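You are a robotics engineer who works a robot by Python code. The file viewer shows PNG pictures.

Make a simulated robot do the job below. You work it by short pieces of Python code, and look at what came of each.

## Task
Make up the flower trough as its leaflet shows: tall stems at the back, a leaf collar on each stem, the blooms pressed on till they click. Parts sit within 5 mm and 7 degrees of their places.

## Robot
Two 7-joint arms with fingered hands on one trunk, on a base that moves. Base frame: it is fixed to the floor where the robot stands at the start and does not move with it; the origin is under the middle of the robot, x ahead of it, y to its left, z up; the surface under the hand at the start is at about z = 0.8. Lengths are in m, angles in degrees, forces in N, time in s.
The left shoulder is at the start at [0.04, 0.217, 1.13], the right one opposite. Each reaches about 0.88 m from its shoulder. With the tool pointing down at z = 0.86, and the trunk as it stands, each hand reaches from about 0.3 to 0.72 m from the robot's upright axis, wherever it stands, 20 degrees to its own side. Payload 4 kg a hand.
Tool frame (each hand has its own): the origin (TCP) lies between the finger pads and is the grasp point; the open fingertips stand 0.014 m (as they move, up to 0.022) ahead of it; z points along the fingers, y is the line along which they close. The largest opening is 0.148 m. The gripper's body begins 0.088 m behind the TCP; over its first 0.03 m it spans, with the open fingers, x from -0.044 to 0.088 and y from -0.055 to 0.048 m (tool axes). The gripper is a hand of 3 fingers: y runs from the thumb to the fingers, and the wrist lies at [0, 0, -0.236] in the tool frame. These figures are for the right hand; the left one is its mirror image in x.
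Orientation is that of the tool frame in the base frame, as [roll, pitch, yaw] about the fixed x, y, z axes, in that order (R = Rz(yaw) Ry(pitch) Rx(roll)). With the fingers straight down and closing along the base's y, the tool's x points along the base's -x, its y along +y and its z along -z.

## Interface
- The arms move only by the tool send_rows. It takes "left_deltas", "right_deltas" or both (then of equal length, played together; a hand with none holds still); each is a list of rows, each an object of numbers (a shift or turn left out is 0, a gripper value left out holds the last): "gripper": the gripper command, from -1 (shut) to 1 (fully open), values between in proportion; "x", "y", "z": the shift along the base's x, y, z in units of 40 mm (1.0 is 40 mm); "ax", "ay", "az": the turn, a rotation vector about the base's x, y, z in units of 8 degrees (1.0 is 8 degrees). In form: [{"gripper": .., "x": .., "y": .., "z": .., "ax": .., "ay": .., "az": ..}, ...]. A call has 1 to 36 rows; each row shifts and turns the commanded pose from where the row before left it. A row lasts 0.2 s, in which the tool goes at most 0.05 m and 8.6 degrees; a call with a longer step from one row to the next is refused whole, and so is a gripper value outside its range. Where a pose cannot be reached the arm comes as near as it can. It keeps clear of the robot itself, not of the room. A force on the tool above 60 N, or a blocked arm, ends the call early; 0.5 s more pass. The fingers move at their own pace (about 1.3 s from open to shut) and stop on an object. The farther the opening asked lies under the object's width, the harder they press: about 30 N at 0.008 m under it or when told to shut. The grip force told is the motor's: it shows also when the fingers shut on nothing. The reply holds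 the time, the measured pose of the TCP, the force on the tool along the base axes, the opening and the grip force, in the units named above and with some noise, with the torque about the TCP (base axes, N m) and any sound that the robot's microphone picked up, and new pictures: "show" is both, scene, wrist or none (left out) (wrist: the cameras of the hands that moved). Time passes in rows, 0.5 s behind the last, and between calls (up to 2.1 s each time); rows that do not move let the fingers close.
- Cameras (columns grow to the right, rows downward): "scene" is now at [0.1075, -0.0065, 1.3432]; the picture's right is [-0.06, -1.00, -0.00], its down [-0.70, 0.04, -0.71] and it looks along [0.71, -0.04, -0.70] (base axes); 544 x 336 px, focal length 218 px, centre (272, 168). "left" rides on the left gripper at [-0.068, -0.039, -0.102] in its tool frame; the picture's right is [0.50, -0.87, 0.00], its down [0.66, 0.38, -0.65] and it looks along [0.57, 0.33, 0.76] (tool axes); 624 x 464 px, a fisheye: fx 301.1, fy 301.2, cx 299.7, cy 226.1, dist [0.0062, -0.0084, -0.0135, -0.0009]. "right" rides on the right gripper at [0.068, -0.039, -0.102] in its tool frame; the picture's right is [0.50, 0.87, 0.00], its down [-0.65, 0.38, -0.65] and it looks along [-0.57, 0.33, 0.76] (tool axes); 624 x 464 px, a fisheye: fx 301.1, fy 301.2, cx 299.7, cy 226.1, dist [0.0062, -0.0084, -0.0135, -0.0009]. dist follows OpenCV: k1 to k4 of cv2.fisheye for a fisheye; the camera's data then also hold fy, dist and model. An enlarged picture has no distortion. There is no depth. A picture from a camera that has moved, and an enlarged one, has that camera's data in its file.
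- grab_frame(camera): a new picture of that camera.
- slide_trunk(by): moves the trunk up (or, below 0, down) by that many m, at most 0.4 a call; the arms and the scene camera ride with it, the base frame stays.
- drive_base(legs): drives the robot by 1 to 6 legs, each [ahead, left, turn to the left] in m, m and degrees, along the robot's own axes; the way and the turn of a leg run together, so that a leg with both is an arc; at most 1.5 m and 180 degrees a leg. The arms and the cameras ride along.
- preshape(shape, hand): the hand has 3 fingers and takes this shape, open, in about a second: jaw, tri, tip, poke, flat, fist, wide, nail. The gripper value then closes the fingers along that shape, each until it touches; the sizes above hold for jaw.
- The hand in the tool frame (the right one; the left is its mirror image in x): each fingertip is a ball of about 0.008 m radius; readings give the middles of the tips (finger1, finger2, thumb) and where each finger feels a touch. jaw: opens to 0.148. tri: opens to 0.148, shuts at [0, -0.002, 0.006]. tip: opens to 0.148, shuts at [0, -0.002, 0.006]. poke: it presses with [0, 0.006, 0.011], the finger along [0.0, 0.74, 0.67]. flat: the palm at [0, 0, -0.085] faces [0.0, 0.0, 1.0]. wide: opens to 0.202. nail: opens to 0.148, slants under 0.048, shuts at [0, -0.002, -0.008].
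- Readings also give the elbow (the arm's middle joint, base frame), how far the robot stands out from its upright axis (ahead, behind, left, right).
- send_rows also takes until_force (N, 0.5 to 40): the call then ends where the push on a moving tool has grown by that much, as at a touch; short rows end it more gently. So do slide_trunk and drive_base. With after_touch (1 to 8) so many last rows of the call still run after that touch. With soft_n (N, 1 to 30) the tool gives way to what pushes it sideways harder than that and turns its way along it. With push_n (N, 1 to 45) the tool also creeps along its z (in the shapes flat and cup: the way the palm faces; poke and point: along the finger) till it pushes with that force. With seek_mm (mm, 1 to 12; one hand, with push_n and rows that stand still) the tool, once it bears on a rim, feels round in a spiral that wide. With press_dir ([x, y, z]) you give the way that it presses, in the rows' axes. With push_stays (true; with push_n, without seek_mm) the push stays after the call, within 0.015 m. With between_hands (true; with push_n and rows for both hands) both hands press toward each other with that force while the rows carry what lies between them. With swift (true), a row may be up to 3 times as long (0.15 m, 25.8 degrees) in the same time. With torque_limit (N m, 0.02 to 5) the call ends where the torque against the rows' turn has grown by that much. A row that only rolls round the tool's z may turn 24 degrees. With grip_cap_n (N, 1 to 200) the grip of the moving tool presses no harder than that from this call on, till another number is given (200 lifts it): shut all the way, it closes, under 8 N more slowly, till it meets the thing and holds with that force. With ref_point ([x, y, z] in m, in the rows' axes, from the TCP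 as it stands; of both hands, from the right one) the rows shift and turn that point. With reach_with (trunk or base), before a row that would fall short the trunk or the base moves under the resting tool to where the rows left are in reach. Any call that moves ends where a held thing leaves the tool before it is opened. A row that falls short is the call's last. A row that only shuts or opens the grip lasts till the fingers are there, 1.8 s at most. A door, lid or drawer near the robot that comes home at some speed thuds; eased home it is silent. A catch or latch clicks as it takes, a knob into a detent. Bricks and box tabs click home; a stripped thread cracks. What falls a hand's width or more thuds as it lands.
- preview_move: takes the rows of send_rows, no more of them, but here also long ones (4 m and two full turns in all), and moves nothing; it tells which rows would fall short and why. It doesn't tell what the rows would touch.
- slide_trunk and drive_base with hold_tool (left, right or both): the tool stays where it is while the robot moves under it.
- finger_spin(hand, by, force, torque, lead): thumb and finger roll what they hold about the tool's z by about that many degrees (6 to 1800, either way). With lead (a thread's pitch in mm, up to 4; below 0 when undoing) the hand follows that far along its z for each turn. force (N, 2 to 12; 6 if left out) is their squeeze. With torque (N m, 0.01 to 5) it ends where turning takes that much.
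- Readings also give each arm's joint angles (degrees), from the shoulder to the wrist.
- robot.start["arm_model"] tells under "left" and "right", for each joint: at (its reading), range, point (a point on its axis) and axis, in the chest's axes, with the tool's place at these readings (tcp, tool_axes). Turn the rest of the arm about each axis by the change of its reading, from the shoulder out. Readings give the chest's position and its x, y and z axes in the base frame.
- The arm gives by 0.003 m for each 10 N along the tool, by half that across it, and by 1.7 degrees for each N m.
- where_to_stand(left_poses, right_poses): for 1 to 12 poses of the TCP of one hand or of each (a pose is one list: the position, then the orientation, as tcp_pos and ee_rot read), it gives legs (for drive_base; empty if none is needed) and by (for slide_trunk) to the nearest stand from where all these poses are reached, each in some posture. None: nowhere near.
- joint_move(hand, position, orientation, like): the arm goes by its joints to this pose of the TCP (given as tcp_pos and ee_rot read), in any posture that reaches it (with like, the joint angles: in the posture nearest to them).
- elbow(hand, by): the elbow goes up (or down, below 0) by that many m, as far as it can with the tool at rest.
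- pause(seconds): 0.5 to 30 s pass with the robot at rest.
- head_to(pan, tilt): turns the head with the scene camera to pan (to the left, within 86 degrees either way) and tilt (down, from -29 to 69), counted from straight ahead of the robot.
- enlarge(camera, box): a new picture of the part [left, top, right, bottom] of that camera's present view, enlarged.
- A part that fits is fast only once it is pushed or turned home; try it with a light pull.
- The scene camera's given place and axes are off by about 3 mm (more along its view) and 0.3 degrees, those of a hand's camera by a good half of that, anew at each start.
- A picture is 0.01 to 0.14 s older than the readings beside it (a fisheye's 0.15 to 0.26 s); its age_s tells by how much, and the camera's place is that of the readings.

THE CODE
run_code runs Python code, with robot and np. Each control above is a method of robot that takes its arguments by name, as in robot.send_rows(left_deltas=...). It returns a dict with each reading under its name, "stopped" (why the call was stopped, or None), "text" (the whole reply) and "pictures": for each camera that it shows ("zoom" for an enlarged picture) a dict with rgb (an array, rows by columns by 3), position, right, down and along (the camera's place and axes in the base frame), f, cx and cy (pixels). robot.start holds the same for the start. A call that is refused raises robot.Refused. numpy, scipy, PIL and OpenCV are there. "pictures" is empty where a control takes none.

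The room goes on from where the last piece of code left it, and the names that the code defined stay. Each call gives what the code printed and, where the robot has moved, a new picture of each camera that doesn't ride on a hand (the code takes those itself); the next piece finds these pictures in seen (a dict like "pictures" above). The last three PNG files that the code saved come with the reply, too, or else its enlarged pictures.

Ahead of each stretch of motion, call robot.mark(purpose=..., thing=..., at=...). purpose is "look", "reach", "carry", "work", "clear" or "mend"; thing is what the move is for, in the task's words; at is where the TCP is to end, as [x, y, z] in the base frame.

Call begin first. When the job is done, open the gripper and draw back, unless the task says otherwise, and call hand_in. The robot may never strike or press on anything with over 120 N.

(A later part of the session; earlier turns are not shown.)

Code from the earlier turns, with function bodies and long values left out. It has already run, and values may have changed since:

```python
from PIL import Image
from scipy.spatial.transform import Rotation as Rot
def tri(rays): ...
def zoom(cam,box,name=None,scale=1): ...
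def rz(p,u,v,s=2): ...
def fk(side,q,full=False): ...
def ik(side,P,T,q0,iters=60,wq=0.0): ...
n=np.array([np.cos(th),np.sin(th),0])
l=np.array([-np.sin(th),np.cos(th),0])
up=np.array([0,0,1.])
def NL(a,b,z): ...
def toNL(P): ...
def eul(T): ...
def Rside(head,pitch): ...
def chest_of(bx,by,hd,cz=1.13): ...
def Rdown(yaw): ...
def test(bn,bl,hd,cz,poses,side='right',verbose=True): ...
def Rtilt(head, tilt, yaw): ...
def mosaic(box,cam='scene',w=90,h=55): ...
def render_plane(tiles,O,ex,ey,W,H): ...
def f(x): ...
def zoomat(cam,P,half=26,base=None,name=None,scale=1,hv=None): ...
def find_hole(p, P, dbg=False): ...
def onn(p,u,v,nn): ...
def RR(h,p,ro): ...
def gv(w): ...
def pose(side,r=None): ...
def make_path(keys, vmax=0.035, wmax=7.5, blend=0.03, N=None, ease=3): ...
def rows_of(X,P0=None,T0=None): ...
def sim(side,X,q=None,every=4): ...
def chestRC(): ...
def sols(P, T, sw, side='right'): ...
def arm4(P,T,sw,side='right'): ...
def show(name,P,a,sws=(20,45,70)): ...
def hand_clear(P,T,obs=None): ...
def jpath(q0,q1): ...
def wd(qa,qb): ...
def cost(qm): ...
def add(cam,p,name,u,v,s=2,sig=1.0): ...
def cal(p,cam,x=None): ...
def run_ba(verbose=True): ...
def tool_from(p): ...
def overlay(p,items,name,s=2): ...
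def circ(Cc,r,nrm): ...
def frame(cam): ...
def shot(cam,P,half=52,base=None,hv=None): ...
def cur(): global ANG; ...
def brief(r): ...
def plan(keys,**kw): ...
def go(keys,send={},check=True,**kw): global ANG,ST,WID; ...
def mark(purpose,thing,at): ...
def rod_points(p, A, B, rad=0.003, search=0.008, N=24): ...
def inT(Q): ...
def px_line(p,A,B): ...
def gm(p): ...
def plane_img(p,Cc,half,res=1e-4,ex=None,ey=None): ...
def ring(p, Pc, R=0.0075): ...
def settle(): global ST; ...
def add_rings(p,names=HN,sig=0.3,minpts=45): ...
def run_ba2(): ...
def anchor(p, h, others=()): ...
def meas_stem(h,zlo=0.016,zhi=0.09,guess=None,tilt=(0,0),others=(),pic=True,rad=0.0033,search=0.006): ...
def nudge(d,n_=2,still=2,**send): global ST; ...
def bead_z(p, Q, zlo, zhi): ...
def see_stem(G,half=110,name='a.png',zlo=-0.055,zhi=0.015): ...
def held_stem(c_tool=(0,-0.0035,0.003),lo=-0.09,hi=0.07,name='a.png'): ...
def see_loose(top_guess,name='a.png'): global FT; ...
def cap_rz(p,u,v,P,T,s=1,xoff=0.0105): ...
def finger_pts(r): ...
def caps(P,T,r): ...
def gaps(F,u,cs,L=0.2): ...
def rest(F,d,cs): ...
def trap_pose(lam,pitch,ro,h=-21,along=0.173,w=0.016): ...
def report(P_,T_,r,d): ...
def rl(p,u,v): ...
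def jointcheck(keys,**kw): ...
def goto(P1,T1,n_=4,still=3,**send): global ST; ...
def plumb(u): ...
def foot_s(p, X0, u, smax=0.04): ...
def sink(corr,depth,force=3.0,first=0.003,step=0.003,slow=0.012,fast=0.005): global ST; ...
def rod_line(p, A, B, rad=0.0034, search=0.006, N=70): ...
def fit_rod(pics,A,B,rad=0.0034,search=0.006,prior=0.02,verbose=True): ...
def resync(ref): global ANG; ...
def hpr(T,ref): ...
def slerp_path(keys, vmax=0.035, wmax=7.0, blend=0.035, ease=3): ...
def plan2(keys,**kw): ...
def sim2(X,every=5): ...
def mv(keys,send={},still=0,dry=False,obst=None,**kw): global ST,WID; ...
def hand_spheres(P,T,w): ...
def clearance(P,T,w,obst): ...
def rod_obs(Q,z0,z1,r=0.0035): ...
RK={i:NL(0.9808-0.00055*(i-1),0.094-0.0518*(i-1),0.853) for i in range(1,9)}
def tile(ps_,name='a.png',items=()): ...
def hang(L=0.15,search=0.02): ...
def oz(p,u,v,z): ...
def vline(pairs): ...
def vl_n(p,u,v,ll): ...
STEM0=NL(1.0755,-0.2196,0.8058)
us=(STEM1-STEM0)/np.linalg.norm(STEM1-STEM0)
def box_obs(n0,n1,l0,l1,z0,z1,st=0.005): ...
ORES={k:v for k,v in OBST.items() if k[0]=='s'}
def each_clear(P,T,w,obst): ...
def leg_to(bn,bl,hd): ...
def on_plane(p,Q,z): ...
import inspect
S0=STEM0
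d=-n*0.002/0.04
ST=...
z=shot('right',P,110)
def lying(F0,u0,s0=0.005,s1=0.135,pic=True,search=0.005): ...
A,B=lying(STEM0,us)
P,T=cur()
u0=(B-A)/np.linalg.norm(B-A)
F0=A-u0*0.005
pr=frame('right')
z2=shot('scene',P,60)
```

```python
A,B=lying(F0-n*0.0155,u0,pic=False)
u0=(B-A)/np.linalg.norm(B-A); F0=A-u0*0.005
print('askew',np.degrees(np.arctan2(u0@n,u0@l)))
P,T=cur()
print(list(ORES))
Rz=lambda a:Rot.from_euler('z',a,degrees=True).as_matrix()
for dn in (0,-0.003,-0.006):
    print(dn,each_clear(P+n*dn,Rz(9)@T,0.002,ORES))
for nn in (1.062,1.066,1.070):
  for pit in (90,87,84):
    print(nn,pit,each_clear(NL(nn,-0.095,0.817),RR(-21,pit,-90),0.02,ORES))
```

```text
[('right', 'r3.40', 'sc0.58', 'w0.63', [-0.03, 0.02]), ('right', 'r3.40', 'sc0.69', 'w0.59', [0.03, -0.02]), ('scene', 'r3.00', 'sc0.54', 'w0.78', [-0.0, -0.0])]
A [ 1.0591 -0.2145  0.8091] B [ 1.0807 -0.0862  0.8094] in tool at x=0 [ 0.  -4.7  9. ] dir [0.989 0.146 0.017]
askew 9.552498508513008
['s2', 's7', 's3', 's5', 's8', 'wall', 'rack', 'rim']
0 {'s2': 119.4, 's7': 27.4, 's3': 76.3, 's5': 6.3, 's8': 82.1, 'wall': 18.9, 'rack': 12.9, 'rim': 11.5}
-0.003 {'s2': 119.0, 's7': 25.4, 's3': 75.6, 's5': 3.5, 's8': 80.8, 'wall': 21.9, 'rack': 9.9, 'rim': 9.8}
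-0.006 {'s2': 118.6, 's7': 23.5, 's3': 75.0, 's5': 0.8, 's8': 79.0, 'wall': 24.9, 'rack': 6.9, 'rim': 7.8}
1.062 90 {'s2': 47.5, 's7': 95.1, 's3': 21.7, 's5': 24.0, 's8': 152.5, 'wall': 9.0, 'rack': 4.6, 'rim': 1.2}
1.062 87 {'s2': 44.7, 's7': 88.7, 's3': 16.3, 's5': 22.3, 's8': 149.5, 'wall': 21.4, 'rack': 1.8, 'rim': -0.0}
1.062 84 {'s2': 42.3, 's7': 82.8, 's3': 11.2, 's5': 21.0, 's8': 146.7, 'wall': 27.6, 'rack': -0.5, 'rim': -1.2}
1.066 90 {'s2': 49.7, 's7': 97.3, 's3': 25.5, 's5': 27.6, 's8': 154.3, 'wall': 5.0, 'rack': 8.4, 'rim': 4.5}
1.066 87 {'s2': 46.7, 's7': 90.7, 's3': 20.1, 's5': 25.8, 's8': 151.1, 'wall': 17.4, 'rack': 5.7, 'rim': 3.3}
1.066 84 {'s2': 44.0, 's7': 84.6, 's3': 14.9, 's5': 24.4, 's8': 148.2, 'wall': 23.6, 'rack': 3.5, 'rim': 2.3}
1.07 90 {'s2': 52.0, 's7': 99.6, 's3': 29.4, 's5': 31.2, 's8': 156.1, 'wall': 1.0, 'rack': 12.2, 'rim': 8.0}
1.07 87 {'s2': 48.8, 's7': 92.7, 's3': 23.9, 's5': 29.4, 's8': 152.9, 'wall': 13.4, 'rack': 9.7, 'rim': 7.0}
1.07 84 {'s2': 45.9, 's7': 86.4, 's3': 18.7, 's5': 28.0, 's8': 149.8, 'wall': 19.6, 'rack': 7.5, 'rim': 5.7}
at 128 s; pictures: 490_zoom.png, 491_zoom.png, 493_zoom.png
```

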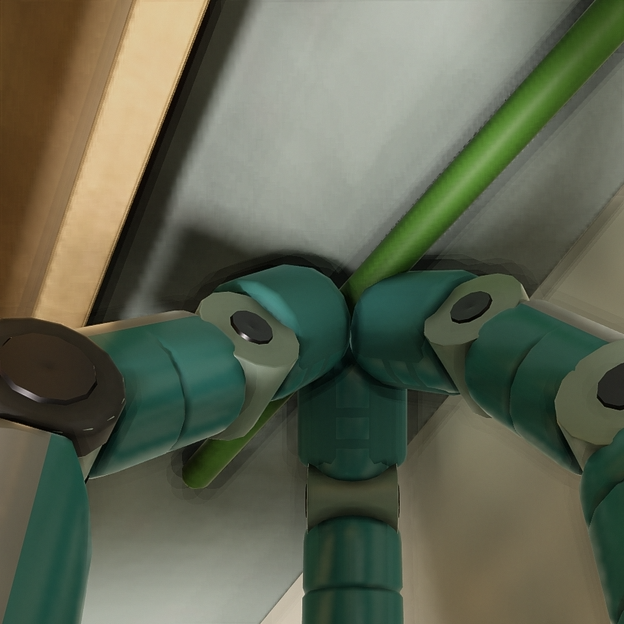

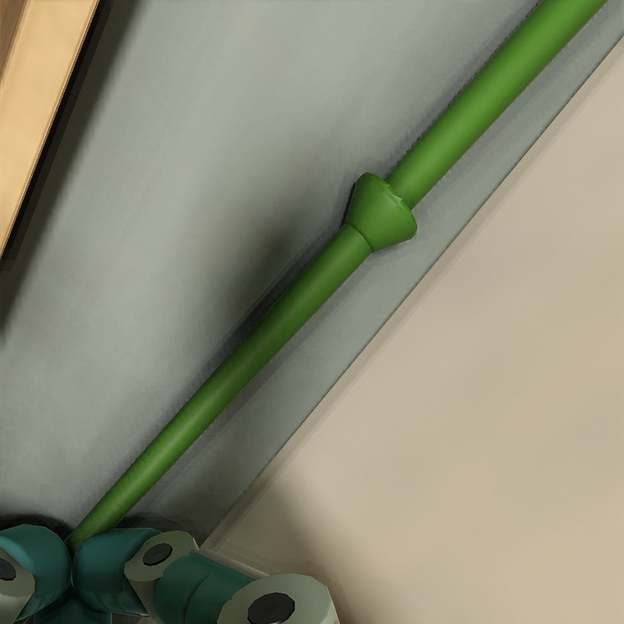

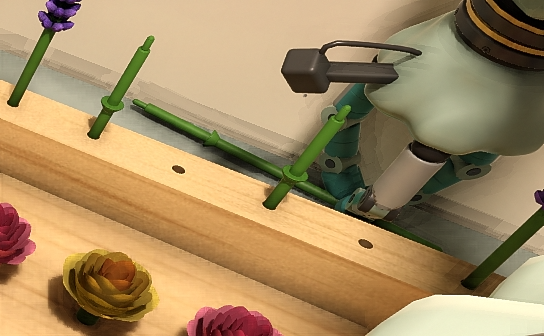

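```python
P,T=cur()
c=P+T@np.array([0,-0.0045,0.010])
T1=RR(-22+9,84,-90)
P1=c-T1@np.array([0,-0.0045,0.010])
print(hpr(T,(-22,82,-90)),toNL(P1),each_clear(P1,T1,0.002,ORES))
mark('mend','fallen tall stem: turn it parallel to the wall',P1)
goto(P1,T1,n_=5,still=3)
print(ST['right_fingertips'],ST['right_touch'])
u1=Rz(9)@u0; F1=c-u1*0.05
A,B=lying(F1,u1,search=0.008)
u0=(B-A)/np.linalg.norm(B-A); F0=A-u0*0.005
print('askew',np.degrees(np.arctan2(u0@n,u0@l)))
```

```text
[-22.7869  81.7289 -90.68  ] [ 1.0706 -0.1675  0.8187] {'s2': 119.4, 's7': 35.3, 's3': 76.7, 's5': 10.6, 's8': 85.0, 'wall': 16.7, 'rack': 14.7, 'rim': 13.0}
at [ 1.0703 -0.1677  0.8178] err mm [-0.4 -0.  -0.9] deg [-0.17  0.22 -0.11]
t 129.8 stop None F [0.5, 0.0, 2.5] M [0.03, 0.02, -0.03] w 0.0034 grip 4.8 q [ 52  89 -93  30 148 -76  19] el [ 0.77 -0.18  1.13]
    right_mean force: [-0.24, -0.11, 2.03]
    right_fingertips: [[0.0059, 0.0051, 0.0064], [-0.0052, 0.0028, 0.0049], [-0.0001, -0.0089, 0.0056]]
    right_touch: [-, -, [-0.0015, -0.006, 0.0099]]
[[0.0059, 0.0051, 0.0064], [-0.0052, 0.0028, 0.0049], [-0.0001, -0.0089, 0.0056]] [None, None, [-0.0015, -0.006, 0.0099]]
    [('right', 'r3.50', 'sc0.49', 'w0.54', [0.12, -0.06]), ('right', 'r3.60', 'sc0.66', 'w0.60', [-0.1, 0.05]), ('scene', 'r3.80', 'sc0.78', 'w0.56', [-0.0, 0.01])]
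A [ 1.0577 -0.2129  0.8136] B [ 1.0825 -0.0831  0.7963] in tool at x=0 [ 0.  -5.1  9.6] dir [0.94  0.303 0.158]
askew 10.79042631901735
at 130 s; pictures: scene, a.png
```

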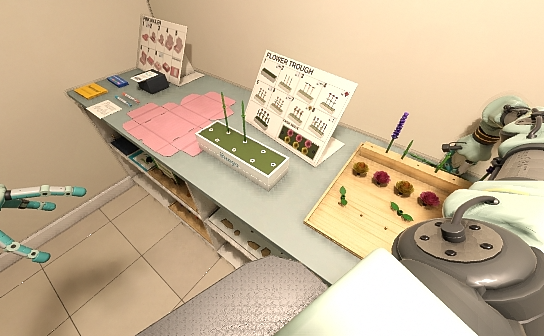

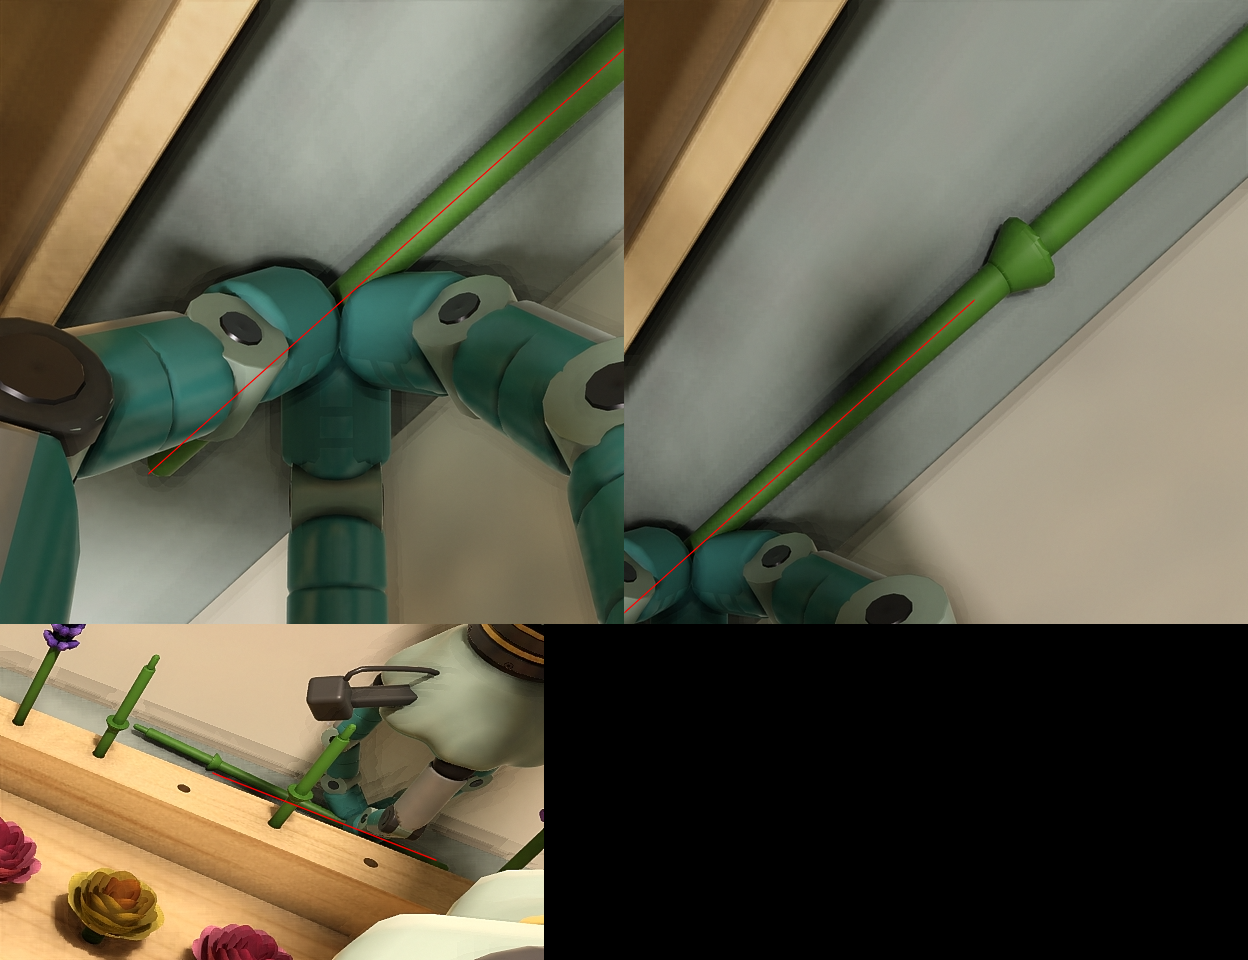

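```python
def lying2(F0,u0,search=0.008,zf=0.8056,sl=0.02,segs=((0.07,0.13),(0.155,0.185))):
    Rf=frame('right'); pts=[]; pics=[]
    for s0,s1 in segs:
        p=shot('right',F0+u0*(s0+s1)/2,110,Rf); pics.append(p)
        a,b,r_,sc,w=rod_line(p,F0+u0*s0,F0+u0*s1,0.0034,search)
        for q,s in ((a,s0),(b,s1)):
            d=q-p['position']; pts.append(p['position']+d*((zf+sl*s)-p['position'][2])/d[2])
        print('  r %.2f sc %.2f w %.2f'%(r_*1e3,sc,w))
    Q=np.array([toNL(q) for q in pts]); print(Q)
    k=np.polyfit(Q[:,1],Q[:,0],1); print('askew',np.degrees(np.arctan(k[0])),'res',((np.polyval(k,Q[:,1])-Q[:,0])*1e3).round(2))
    return k,pics
u1=Rz(5)@us; u1[2]=0.02; F1=NL(1.0615,-0.2195,0.8056)
k,pics=lying2(F1,u1)
ln=lambda ll:NL(np.polyval(k,ll),ll,0.8056+0.02*(ll+0.2195))
z2=shot('scene',ln(-0.12),45)
tile(pics+[z2],items=[([ln(-0.2195),ln(-0.02)],(255,0,0))]+[([ln(x)],(0,0,255)) for x in (-0.2195,-0.10,-0.0755,-0.0205)])
print([ (x,round(np.polyval(k,x),4)) for x in (-0.22,-0.168,-0.1,-0.075)])
```

```text
r 3.40 sc 1.18 w 1.00
  r 3.35 sc 1.77 w 1.00
[[ 1.0687 -0.1501  0.807 ]
 [ 1.0749 -0.09    0.8082]
 [ 1.0774 -0.0649  0.8087]
 [ 1.0806 -0.0346  0.8093]]
askew 5.8498603024906695 res [ 0.01 -0.04  0.03 -0.  ]
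[(-0.22, np.float64(1.0616)), (-0.168, np.float64(1.0669)), (-0.1, np.float64(1.0739)), (-0.075, np.float64(1.0764))]
at 130 s; pictures: a.png
```

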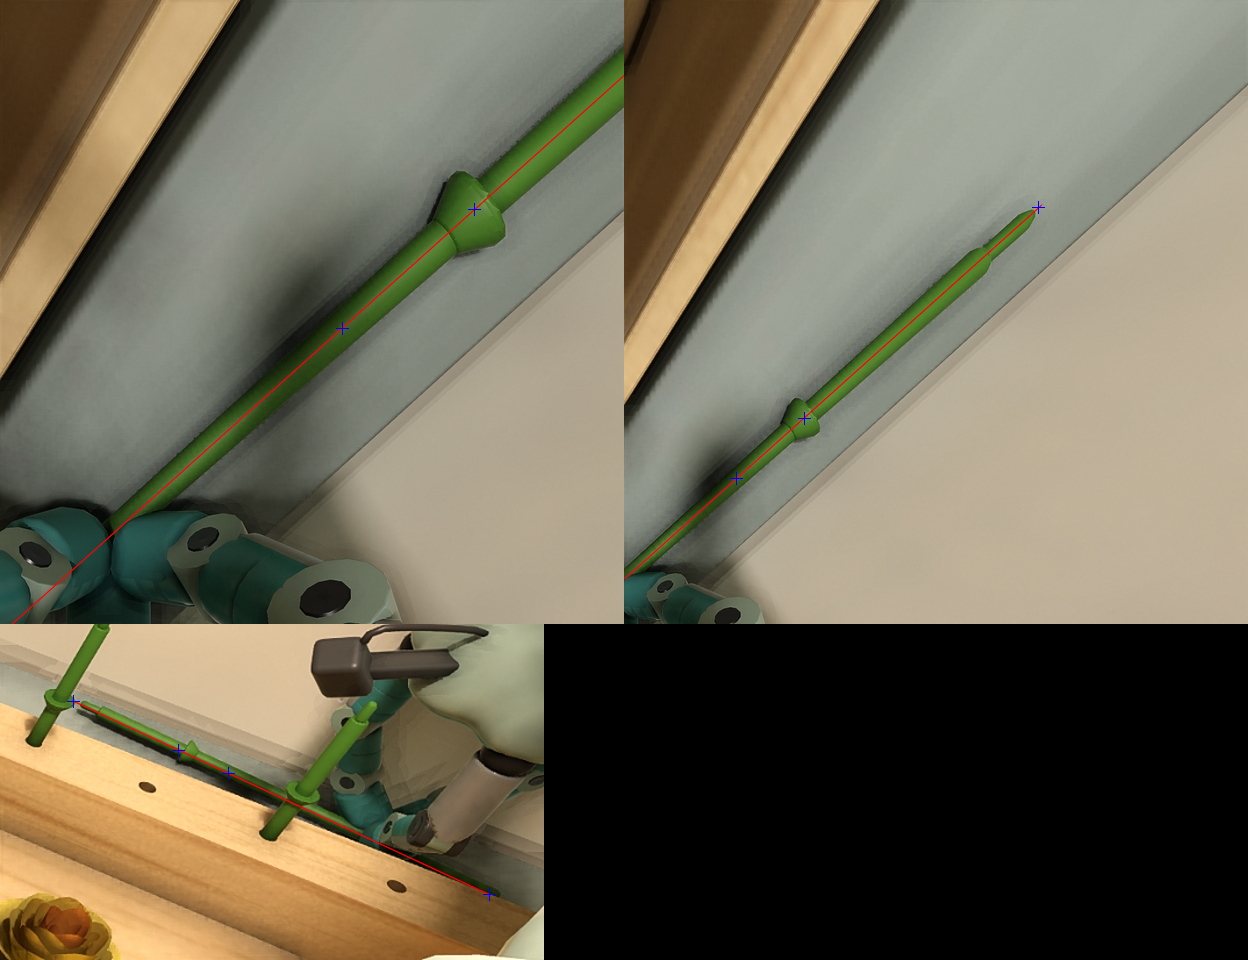

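```python
P,T=cur()
ask=np.degrees(np.arctan(k[0]))
Tg=RR(-21-ask,86,-90)
cg=ln(-0.103); Pg=cg-Tg@np.array([0,-0.0037,0.0085])
print(toNL(Pg),each_clear(Pg,Tg,0.024,ORES))
WID=0.003
keys=[(P+up*0.003,None,0.020),(P+up*0.016+l*0.004+n*0.002,None,0.024),(Pg+up*0.016-l*0.01,Tg,0.024),(Pg+up*0.011,Tg,0.024)]
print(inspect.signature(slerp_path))
X=mv(keys,dry=True,obst=ORES,vmax=0.012)
for x in X: print(toNL(x[0]).round(4),round(x[2],4),round(clearance(x[0],x[1],x[2],ORES)[0]*1e3,1))
```

```text
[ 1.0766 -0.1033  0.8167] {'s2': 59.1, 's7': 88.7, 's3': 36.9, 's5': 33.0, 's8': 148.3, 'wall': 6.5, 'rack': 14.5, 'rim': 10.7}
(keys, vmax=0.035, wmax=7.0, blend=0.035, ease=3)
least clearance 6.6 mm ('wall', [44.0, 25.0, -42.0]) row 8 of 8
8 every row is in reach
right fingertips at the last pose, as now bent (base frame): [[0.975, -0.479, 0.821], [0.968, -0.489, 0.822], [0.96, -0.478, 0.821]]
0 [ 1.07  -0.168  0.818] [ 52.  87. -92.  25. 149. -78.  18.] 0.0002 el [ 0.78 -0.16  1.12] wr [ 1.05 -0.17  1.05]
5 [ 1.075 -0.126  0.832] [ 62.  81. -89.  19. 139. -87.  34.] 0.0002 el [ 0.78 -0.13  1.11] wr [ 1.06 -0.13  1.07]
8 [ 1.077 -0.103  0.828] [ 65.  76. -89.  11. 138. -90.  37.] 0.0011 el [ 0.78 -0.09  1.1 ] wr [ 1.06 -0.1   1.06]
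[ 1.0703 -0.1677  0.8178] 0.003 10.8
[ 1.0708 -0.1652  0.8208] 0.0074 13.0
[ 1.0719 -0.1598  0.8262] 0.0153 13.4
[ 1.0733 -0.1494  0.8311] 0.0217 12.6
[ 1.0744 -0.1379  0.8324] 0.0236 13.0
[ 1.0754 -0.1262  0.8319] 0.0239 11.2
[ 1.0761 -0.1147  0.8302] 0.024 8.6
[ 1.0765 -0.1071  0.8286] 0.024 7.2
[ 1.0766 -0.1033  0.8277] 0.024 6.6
at 130 s; pictures: scene
```

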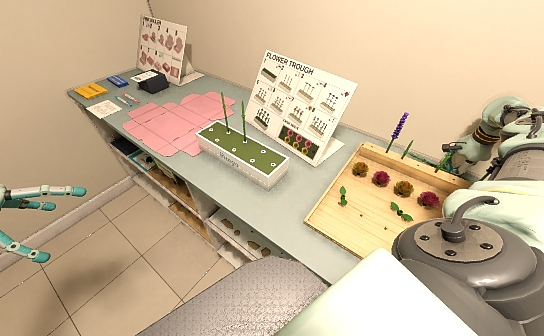

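```python
P,T=cur()
dn=-0.006
Pd=P+n*dn
print(each_clear(Pd,T,0.002,ORES),each_clear(Pd+up*0.003,T,0.02,ORES))
Tg=RR(-21-4.5,86,-90)
Pg2=Pg+n*(dn-0.0015)
def rows_from(X,g=True):
    rows=[]
    for a,b in zip(X,X[1:]):
        d=(b[0]-a[0])/0.04; w=np.degrees(Rot.from_matrix(b[1]@a[1].T).as_rotvec())/8
        rows.append(dict(x=float(d[0]),y=float(d[1]),z=float(d[2]),ax=float(w[0]),ay=float(w[1]),az=float(w[2])))
        if g and len(b)>2 and b[2] is not None: rows[-1]['gripper']=gv(b[2])
    return rows
X=[(P,T,None),(P+n*dn/3,T,None),(P+n*dn*2/3,T,None),(Pd,T,None),(Pd,T,0.014)]
X+=slerp_path([(Pd,T,0.014),(Pd+up*0.013+n*0.002,T,0.02),(Pg2+up*0.016-l*0.015,Tg,0.024),(Pg2+up*0.011,Tg,0.024)],vmax=0.012,blend=0.012)[1:]
for x in X: print(toNL(x[0]).round(4),x[2],clearance(x[0],x[1],x[2] or 0.002,ORES))
rows=rows_from(X)+[{},{},{}]
print(robot.preview_move(right_deltas=rows)['text']); sim2(X)
```

```text
{'s2': 118.0, 's7': 31.2, 's3': 74.8, 's5': 5.3, 's8': 82.6, 'wall': 23.0, 'rack': 8.4, 'rim': 8.3} {'s2': 118.0, 's7': 31.7, 's3': 74.8, 's5': 5.3, 's8': 82.6, 'wall': 19.5, 'rack': 3.0, 'rim': 3.2}
[ 1.0703 -0.1677  0.8178] None (0.010842746619903216, 's5', [73.0, -42.0, -109.0])
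[ 1.0683 -0.1677  0.8178] None (0.008980975306490627, 's5', [73.0, -42.0, -109.0])
[ 1.0663 -0.1677  0.8178] None (0.007138524641600752, 's5', [73.0, -42.0, -109.0])
[ 1.0643 -0.1677  0.8178] None (0.00531953105125706, 's5', [73.0, -42.0, -109.0])
[ 1.0643 -0.1677  0.8178] 0.014 (0.00387154096942037, 'rim', [-0.0, -24.0, -11.0])
[ 1.0649 -0.1675  0.8213] 0.01562823990095549 (0.005048572989408504, 'rack', [-0.0, -48.0, -41.0])
[ 1.066  -0.1657  0.828 ] 0.01882722904960659 (0.008281796735464333, 'rack', [0.0, -49.0, -42.0])
[ 1.067  -0.1559  0.8312] 0.020923100351461117 (0.010560402658820899, 'rim', [0.0, -21.0, 0.0])
[ 1.0676 -0.1453  0.8316] 0.02181181689415114 (0.010822243010384239, 'rim', [-0.0, -22.0, 0.0])
[ 1.0682 -0.1347  0.832 ] 0.02267361148457387 (0.011174778655375897, 'rim', [0.0, -22.0, 0.0])
[ 1.0688 -0.124   0.8323] 0.02349431089395374 (0.011601020082982515, 'rim', [-0.0, -22.0, 0.0])
[ 1.0691 -0.1135  0.8308] 0.02394663632643671 (0.011090186829091525, 'rim', [0.0, -23.0, 0.0])
[ 1.0691 -0.1067  0.8288] 0.023996384063696967 (0.01011919116348437, 'rim', [0.0, -25.0, -5.0])
[ 1.0691 -0.1033  0.8277] 0.024 (0.00952216170870168, 'rim', [-0.0, -25.0, -5.0])
every row is in reach
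right fingertips at the last pose, as now bent (base frame): [[0.968, -0.476, 0.821], [0.961, -0.486, 0.822], [0.953, -0.476, 0.821]]
0 [ 1.07  -0.168  0.818] [ 52.  87. -92.  25. 149. -78.  18.] 0.0002 el [ 0.78 -0.16  1.12] wr [ 1.05 -0.17  1.05]
5 [ 1.065 -0.168  0.821] [ 53.  90. -92.  32. 146. -76.  21.] 0.0001 el [ 0.77 -0.18  1.13] wr [ 1.04 -0.17  1.06]
10 [ 1.069 -0.124  0.832] [ 61.  85. -87.  28. 136. -85.  39.] 0.0001 el [ 0.78 -0.15  1.12] wr [ 1.05 -0.12  1.07]
13 [ 1.069 -0.103  0.828] [ 62.  82. -86.  26. 134. -86.  43.] 0.0 el [ 0.78 -0.13  1.12] wr [ 1.05 -0.1   1.06]
at 130 s; pictures: scene
```

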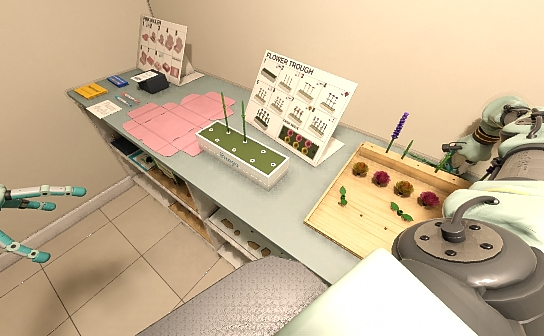

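```python
pr=frame('right')
L_=lambda nn,z:[NL(nn,x,z) for x in np.linspace(-0.3,0.1,41)]
items=[(L_(0.998,0.853),(255,0,0)),(L_(1.027,0.82),(0,0,255)),(L_(1.103,0.802),(255,0,255))]+[([RK[i]],(255,255,0)) for i in (4,5,6,7)]+[([RK[5],RK[5]+up*0.04,RK[5]+up*0.084],(255,255,0))]
overlay(pr,items,'a.png',2)
z2=shot('scene',ln(-0.12),55); overlay(z2,items+[([P+T@np.array(q)],(0,255,255)) for q in [(0.068,-0.039,-0.102),(0,-0.009,0.0056)]],'b.png',2);
```

```text
at 130 s; pictures: a.png, b.png
```

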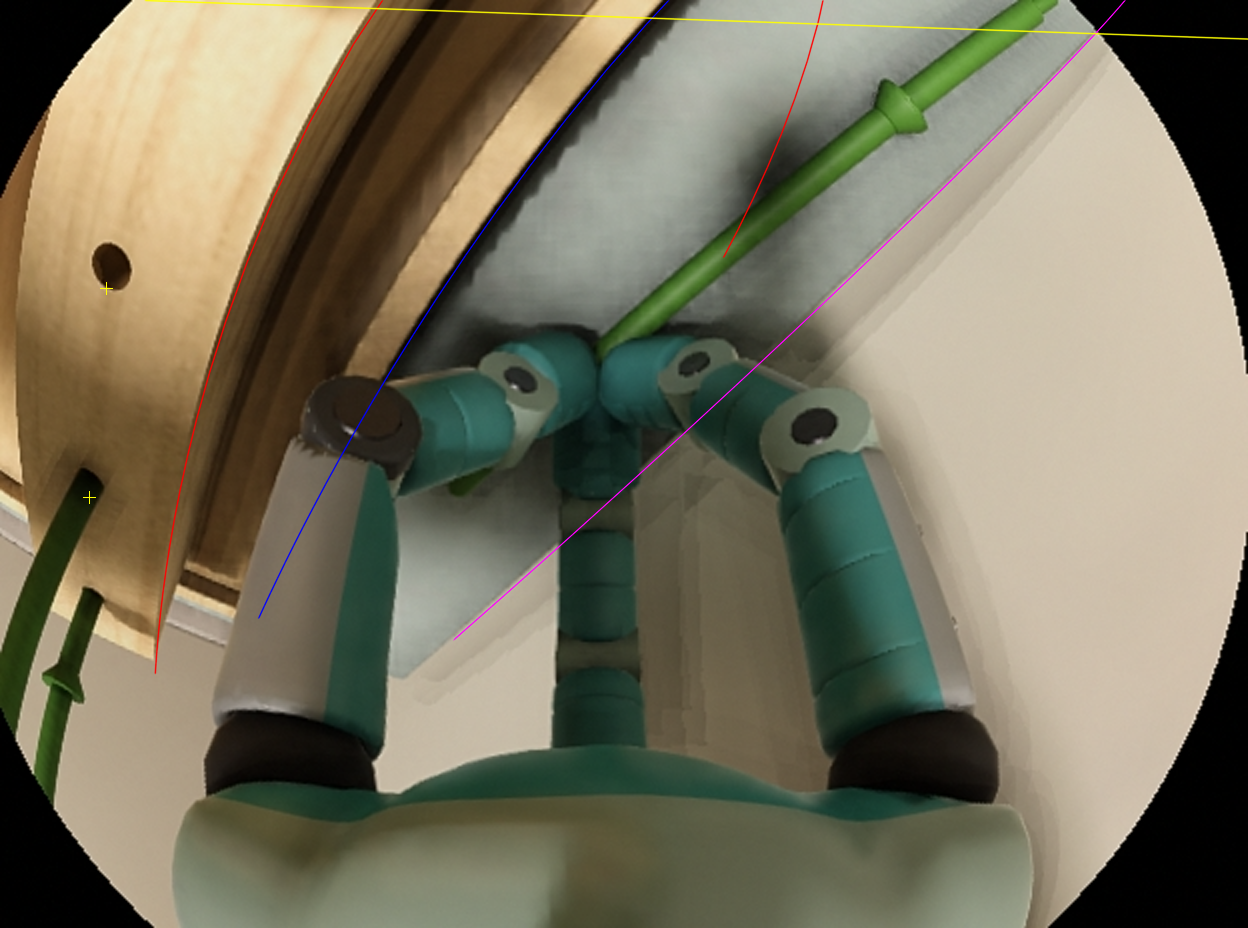

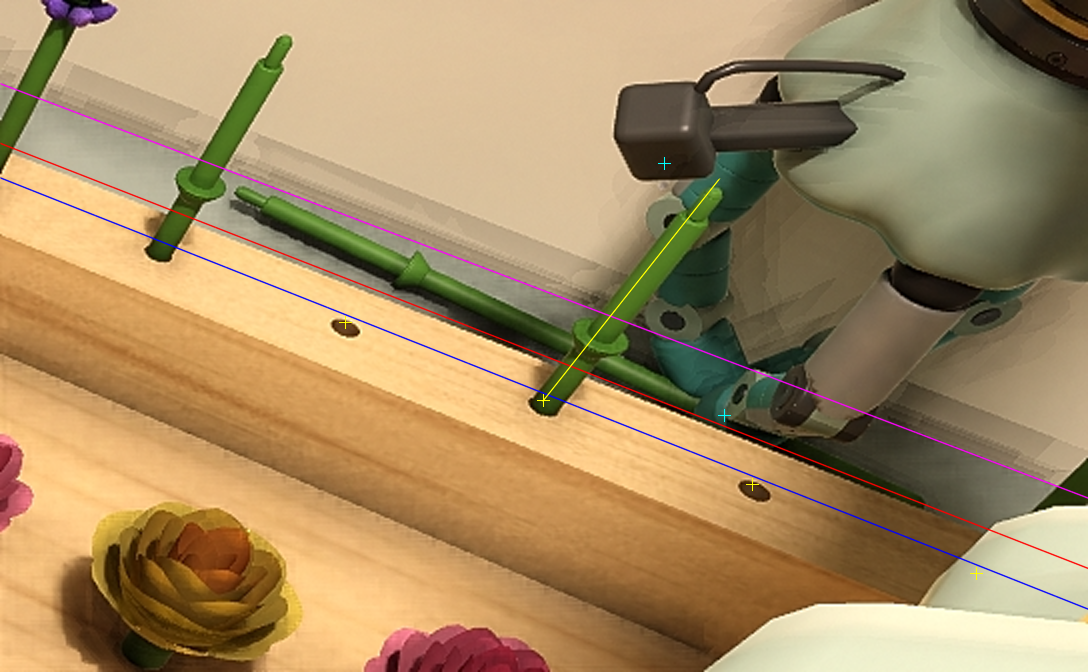

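```python
mark('mend','fallen tall stem: shift the grip to below its bead',X[-1][0])
ST=robot.send_rows(right_deltas=rows); WID=0.024; brief(ST)
P,T=cur(); print(toNL(P),hpr(T,(-25,86,-90)))
u1=NL(np.sin(np.radians(4.5)),np.cos(np.radians(4.5)),0.02); F1=NL(1.057,-0.2195,0.8056)
k,pics=lying2(F1,u1,segs=((0.07,0.133),(0.155,0.185)))
ln=lambda ll:NL(np.polyval(k,ll),ll,0.8056+0.02*(ll+0.2195))
z2=shot('scene',ln(-0.12),45)
tile(pics+[z2],items=[([ln(-0.2195),ln(-0.02)],(255,0,0))]+[([ln(x)],(0,0,255)) for x in (-0.2195,-0.10,-0.0755,-0.0205)])
print([ (inT(ln(x))*1e3).round(1) for x in (-0.118,-0.103,-0.088)])
```

```text
t 133.5 stop None F [-0.2, -0.5, -0.1] M [-0.03, -0.02, 0.0] w 0.0228 grip 0.0 q [ 59  85 -84  32 133 -84  44] el [ 0.78 -0.15  1.13]
    right_mean force: [-0.11, -0.02, -0.1]
    right_fingertips: [[0.017, 0.0106, 0.0055], [-0.0168, 0.0094, 0.0054], [-0.0001, -0.0197, 0.0063]]
[ 1.0697 -0.1033  0.8273] [-20.2125  85.9415 -85.2134]
  r 3.55 sc 1.04 w 0.99
  r 3.55 sc 1.74 w 1.00
[[ 1.061  -0.1491  0.807 ]
 [ 1.0633 -0.086   0.8083]
 [ 1.0641 -0.0641  0.8087]
 [ 1.0653 -0.0345  0.8093]]
askew 2.124170501270932 res [-0.   -0.    0.02 -0.02]
[array([-15.3,  -7.8,  19.1]), array([-0.3, -8.3, 18.9]), array([14.7, -8.8, 18.6])]
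at 134 s; pictures: scene, a.png
```

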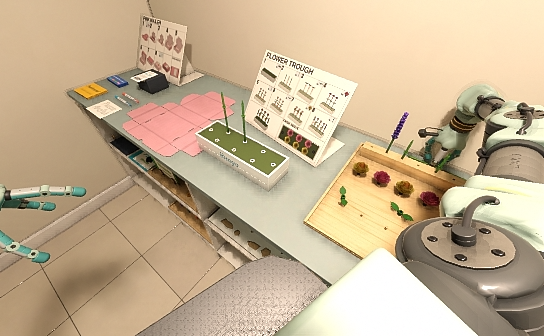

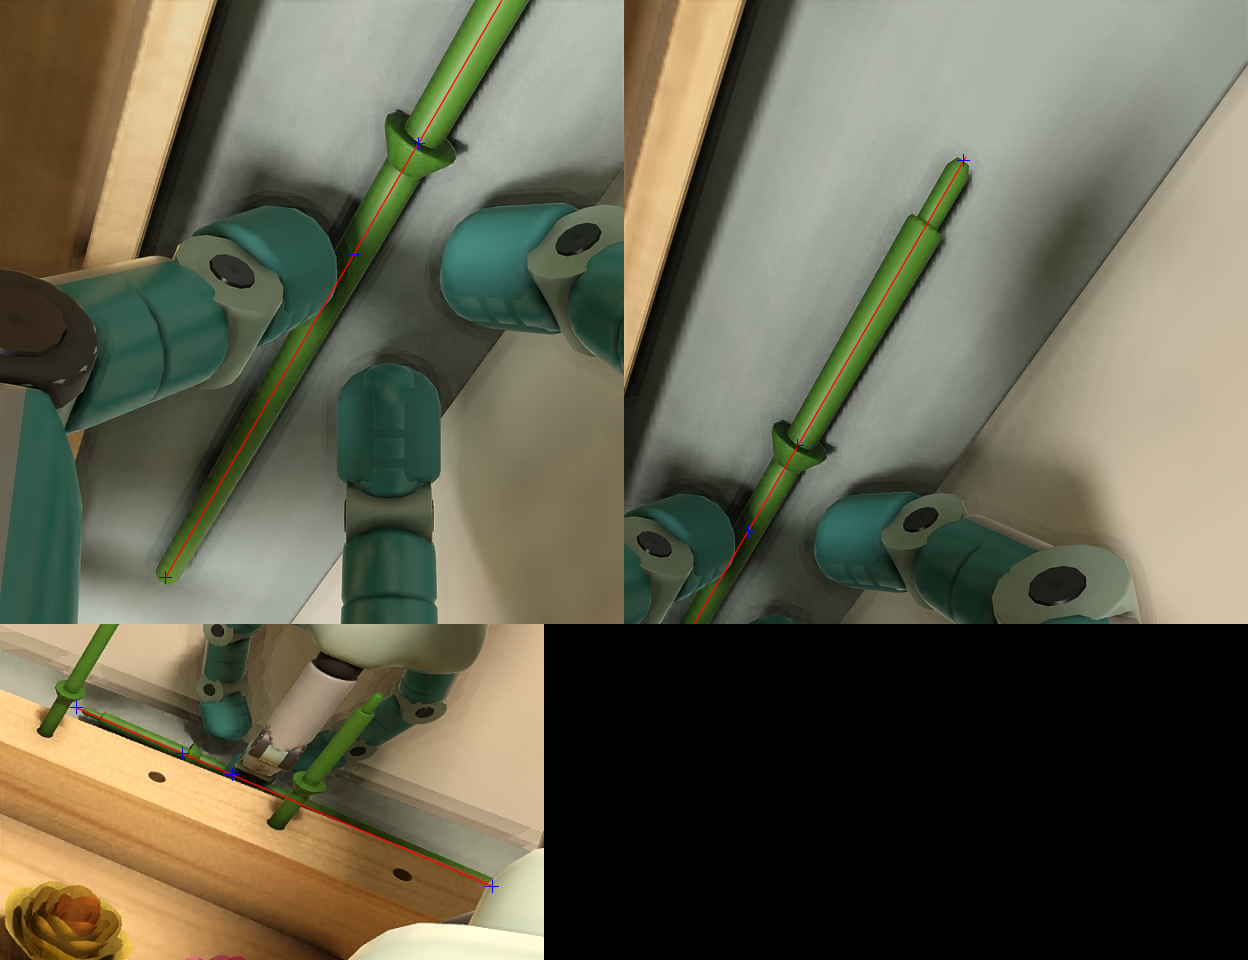

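```python
ask=np.degrees(np.arctan(k[0]))
Tg=RR(-21-ask,87.5,-90)
cg=ln(-0.104); Pg=cg-Tg@np.array([0,-0.0036,0.0085])
print(toNL(Pg),each_clear(Pg,Tg,0.022,ORES))
P,T=cur()
w_=Rot.from_matrix(Tg@T.T).as_rotvec()
X=[(P,T,None)]
for f,zz in ((0.4,0.0095),(0.8,0.0075),(1,0.005),(1,0.003),(1,0.0015),(1,0.0),(1,-0.001),(1,-0.002),(1,-0.003)):
    q=P+(Pg-P)*f; q[2]=Pg[2]+zz; X.append((q,Rot.from_rotvec(w_*f).as_matrix()@T,None))
rows=rows_from(X); print(robot.preview_move(right_deltas=rows)['text'][:60]); sim2(X,20)
mark('mend','fallen tall stem: pinch below its bead',Pg)
ST=robot.send_rows(right_deltas=rows,until_force=2.5); brief(ST); settle(); brief(ST)
P,T=cur(); print(toNL(P),toNL(P-Pg)*1e3)
u1=ln(0)-ln(-0.2195); u1/=np.linalg.norm(u1)
k,pics=lying2(ln(-0.2195),u1,segs=((0.03,0.133),(0.155,0.185)),search=0.004)
ln=lambda ll:NL(np.polyval(k,ll),ll,0.8056+0.02*(ll+0.2195))
tile(pics,items=[([ln(-0.2195),ln(-0.02)],(255,0,0))]+[([ln(x)],(0,0,255)) for x in (-0.2195,-0.10,-0.0755,-0.0205)])
print([ (inT(ln(x))*1e3).round(1) for x in (-0.119,-0.104,-0.089)])
```

```text
[ 1.0659 -0.1041  0.8166] {'s2': 54.9, 's7': 84.7, 's3': 26.1, 's5': 22.8, 's8': 143.6, 'wall': 15.4, 'rack': 5.5, 'rim': 2.6}
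every row is in reach
right fingertips at the last pose, as 
0 [ 1.07  -0.103  0.827] [ 60.  83. -83.  27. 133. -86.  42.] 0.0001 el [ 0.78 -0.14  1.12] wr [ 1.05 -0.1   1.06]
9 [ 1.066 -0.104  0.814] [ 58.  79. -83.  19. 137. -88.  37.] 0.0002 el [ 0.78 -0.12  1.1 ] wr [ 1.06 -0.1   1.05]
t 135.9 stop stopped in row 9 (right hand): the force on the tool changed by as much as was asked; the commanded pose now lies on the row's line, as far along as the tool got F [0.0, -0.5, 0.0] M [-0.01, 0.02, -0.01] w 0.0245 grip 0.1 q [ 57  83 -83  27 136 -86  40] el [ 0.78 -0.13  1.12]
    right_fingertips: [[0.017, 0.0106, 0.0055], [-0.0168, 0.0094, 0.0054], [-0.0001, -0.0197, 0.0063]]
    right_touch: [-, -, [-0.0019, -0.0215, 0.0145]]
    stopped in row 9 (right hand): the force on the tool changed by as much as was asked; the commanded pose now lies on the row's line, as far along as the tool got
t 136.4 stop None F [0.2, -0.5, 0.7] M [0.01, 0.0, 0.0] w 0.0245 grip 0.1 q [ 57  83 -83  27 136 -86  40] el [ 0.78 -0.13  1.12]
    right_mean force: [-0.2, 0.08, 0.02]
    right_fingertips: [[0.017, 0.0106, 0.0055], [-0.0168, 0.0094, 0.0054], [-0.0001, -0.0197, 0.0063]]
    right_touch: [-, -, [-0.0017, -0.0223, 0.0156]]
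[ 1.066  -0.1037  0.8171] [0.0567 0.4432 0.5878]
  r 3.55 sc 0.97 w 1.00
  r 3.75 sc 1.54 w 1.00
[[ 1.0603 -0.1899  0.8062]
 [ 1.0642 -0.0868  0.8083]
 [ 1.0653 -0.0648  0.8087]
 [ 1.0664 -0.0347  0.8093]]
askew 2.2672392485433304 res [-0.03  0.13 -0.09 -0.01]
[array([-15.5,  -2.7,   9.4]), array([-0.5, -2.7,  9.1]), array([14.6, -2.7,  8.9])]
at 136 s; pictures: scene, a.png
```

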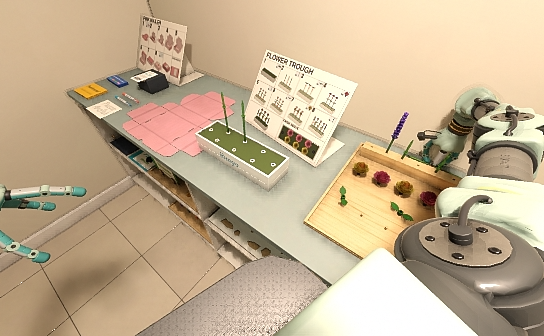

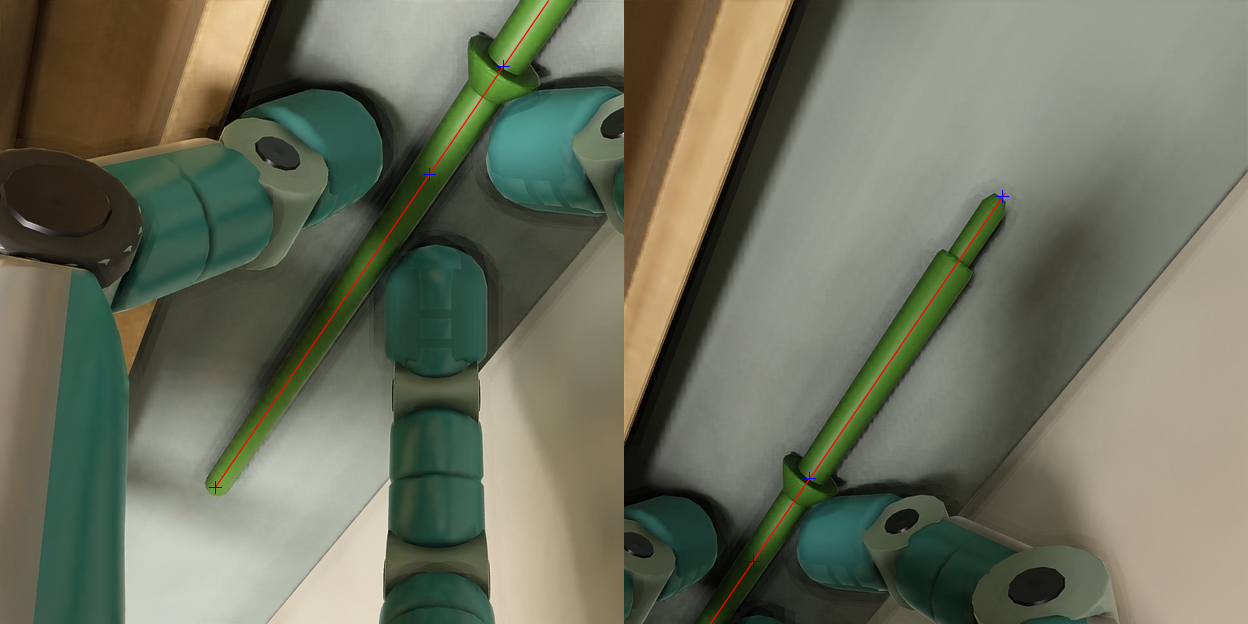

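```python
d=n*0.0008/0.04
ST=robot.send_rows(right_deltas=[dict(x=float(d[0]),y=float(d[1]),z=-0.001/0.04),dict(),dict(),dict(),dict(gripper=-1),dict(),dict()],push_n=3,grip_cap_n=4)
WID=0.0; brief(ST)
P,T=cur(); print(toNL(P))
u1=ln(0)-ln(-0.2195); u1/=np.linalg.norm(u1)
k,pics=lying2(ln(-0.2195),u1,segs=((0.01,0.06),(0.155,0.185)),search=0.004)
ln=lambda ll:NL(np.polyval(k,ll),ll,0.8056+0.02*(ll+0.2195))
tile(pics+[shot('scene',P,45)],items=[([ln(-0.2195),ln(-0.02)],(255,0,0))]+[([ln(x)],(0,0,255)) for x in (-0.2195,-0.10,-0.0755,-0.0205)])
print([ (inT(ln(x))*1e3).round(1) for x in (-0.119,-0.104,-0.089)])
```

```text
t 138.8 stop None F [-0.7, -0.1, 2.2] M [0.02, 0.04, 0.01] w 0.0038 grip 3.8 q [ 58  82 -83  25 136 -87  39] el [ 0.78 -0.13  1.11]
    right_mean force: [-0.49, 0.06, 3.69]
    right_fingertips: [[0.0069, 0.0051, 0.0065], [-0.0064, 0.0052, 0.0061], [0.0003, -0.0137, 0.0059]]
    right_touch: [-, [-0.0028, 0.0017, 0.0084], [-0.0005, -0.0099, 0.0108]]
[ 1.0669 -0.1044  0.8175]
  r 3.35 sc 0.82 w 1.00
  r 3.80 sc 1.63 w 1.00
[[ 1.0601 -0.2098  0.8058]
 [ 1.0614 -0.1595  0.8068]
 [ 1.0646 -0.0646  0.8087]
 [ 1.0655 -0.0346  0.8093]]
askew 1.822896120202588 res [-0.12  0.18 -0.08  0.01]
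[array([-14.7,  -3.9,   9.7]), array([ 0.3, -4. ,  9.4]), array([15.3, -4.2,  9. ])]
at 139 s; pictures: scene, a.png
```

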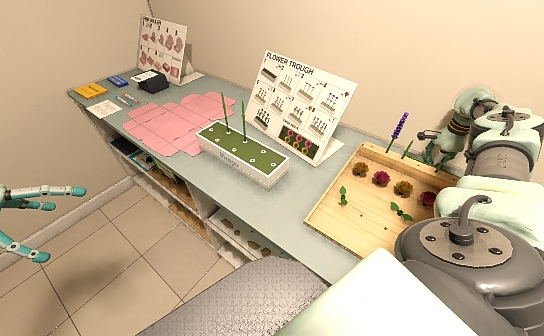

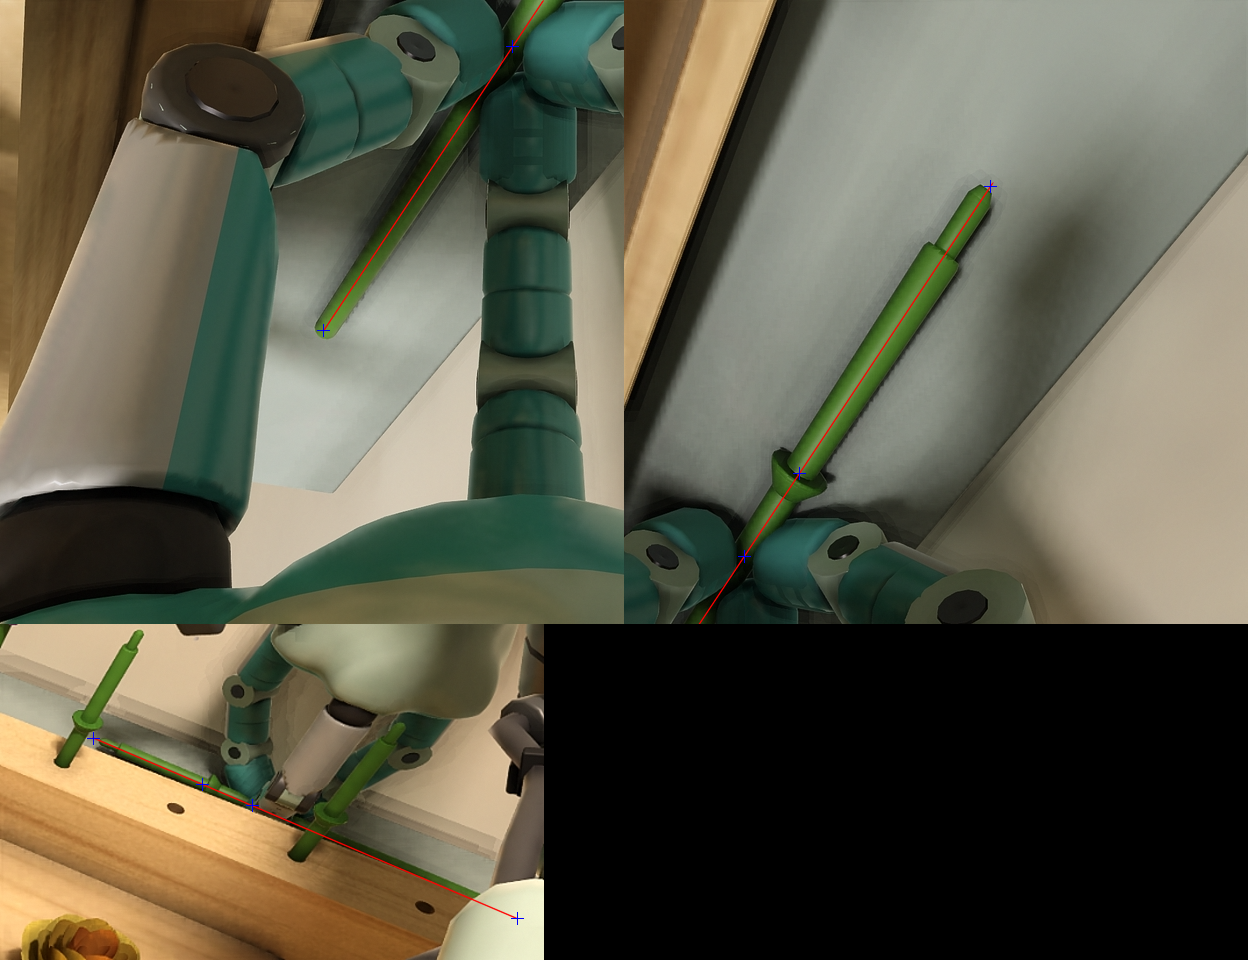

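```python
mark('mend','fallen tall stem: lift it off the table',P+up*0.01)
c0=P+T@np.array([0,-0.004,0.0094])
nudge(up*0.011,n_=4,still=3)
P,T=cur()
def in_hand(m0=(0,-0.004,0.0094),segs=((-0.11,-0.05),(0.035,0.065)),dirt=(1,0,-0.02),search=0.006):
    P,T=cur(); c=P+T@np.array(m0); u=T@np.array(dirt); u/=np.linalg.norm(u); Rf=frame('right')
    pics=[shot('right',c+u*(a+b)/2,110,Rf) for a,b in segs]+[shot('scene',c,45)]
    tile(pics,items=[([c-u*0.116,c+u*0.084],(255,0,0)),([c-u*0.116],(0,0,255)),([c+u*0.084],(0,0,255)),([c+u*0.029],(0,0,255))])
    return pics
pics=in_hand()
```

```text
moved mm [-0.11 -0.36  8.63] z 0.8261
t 140.3 stop None F [0.1, -0.4, -0.6] M [-0.02, -0.01, -0.01] w 0.0035 grip 4.3 q [ 59  84 -83  28 134 -88  41] el [ 0.78 -0.14  1.12]
    right_mean force: [-0.12, 0.13, 0.25]
    right_fingertips: [[0.0057, 0.0039, 0.0055], [-0.0058, 0.0038, 0.0058], [0.0003, -0.0093, 0.0052]]
    right_touch: [-, -, [0.0005, -0.0058, 0.0104]]
at 140 s; pictures: scene, a.png
```

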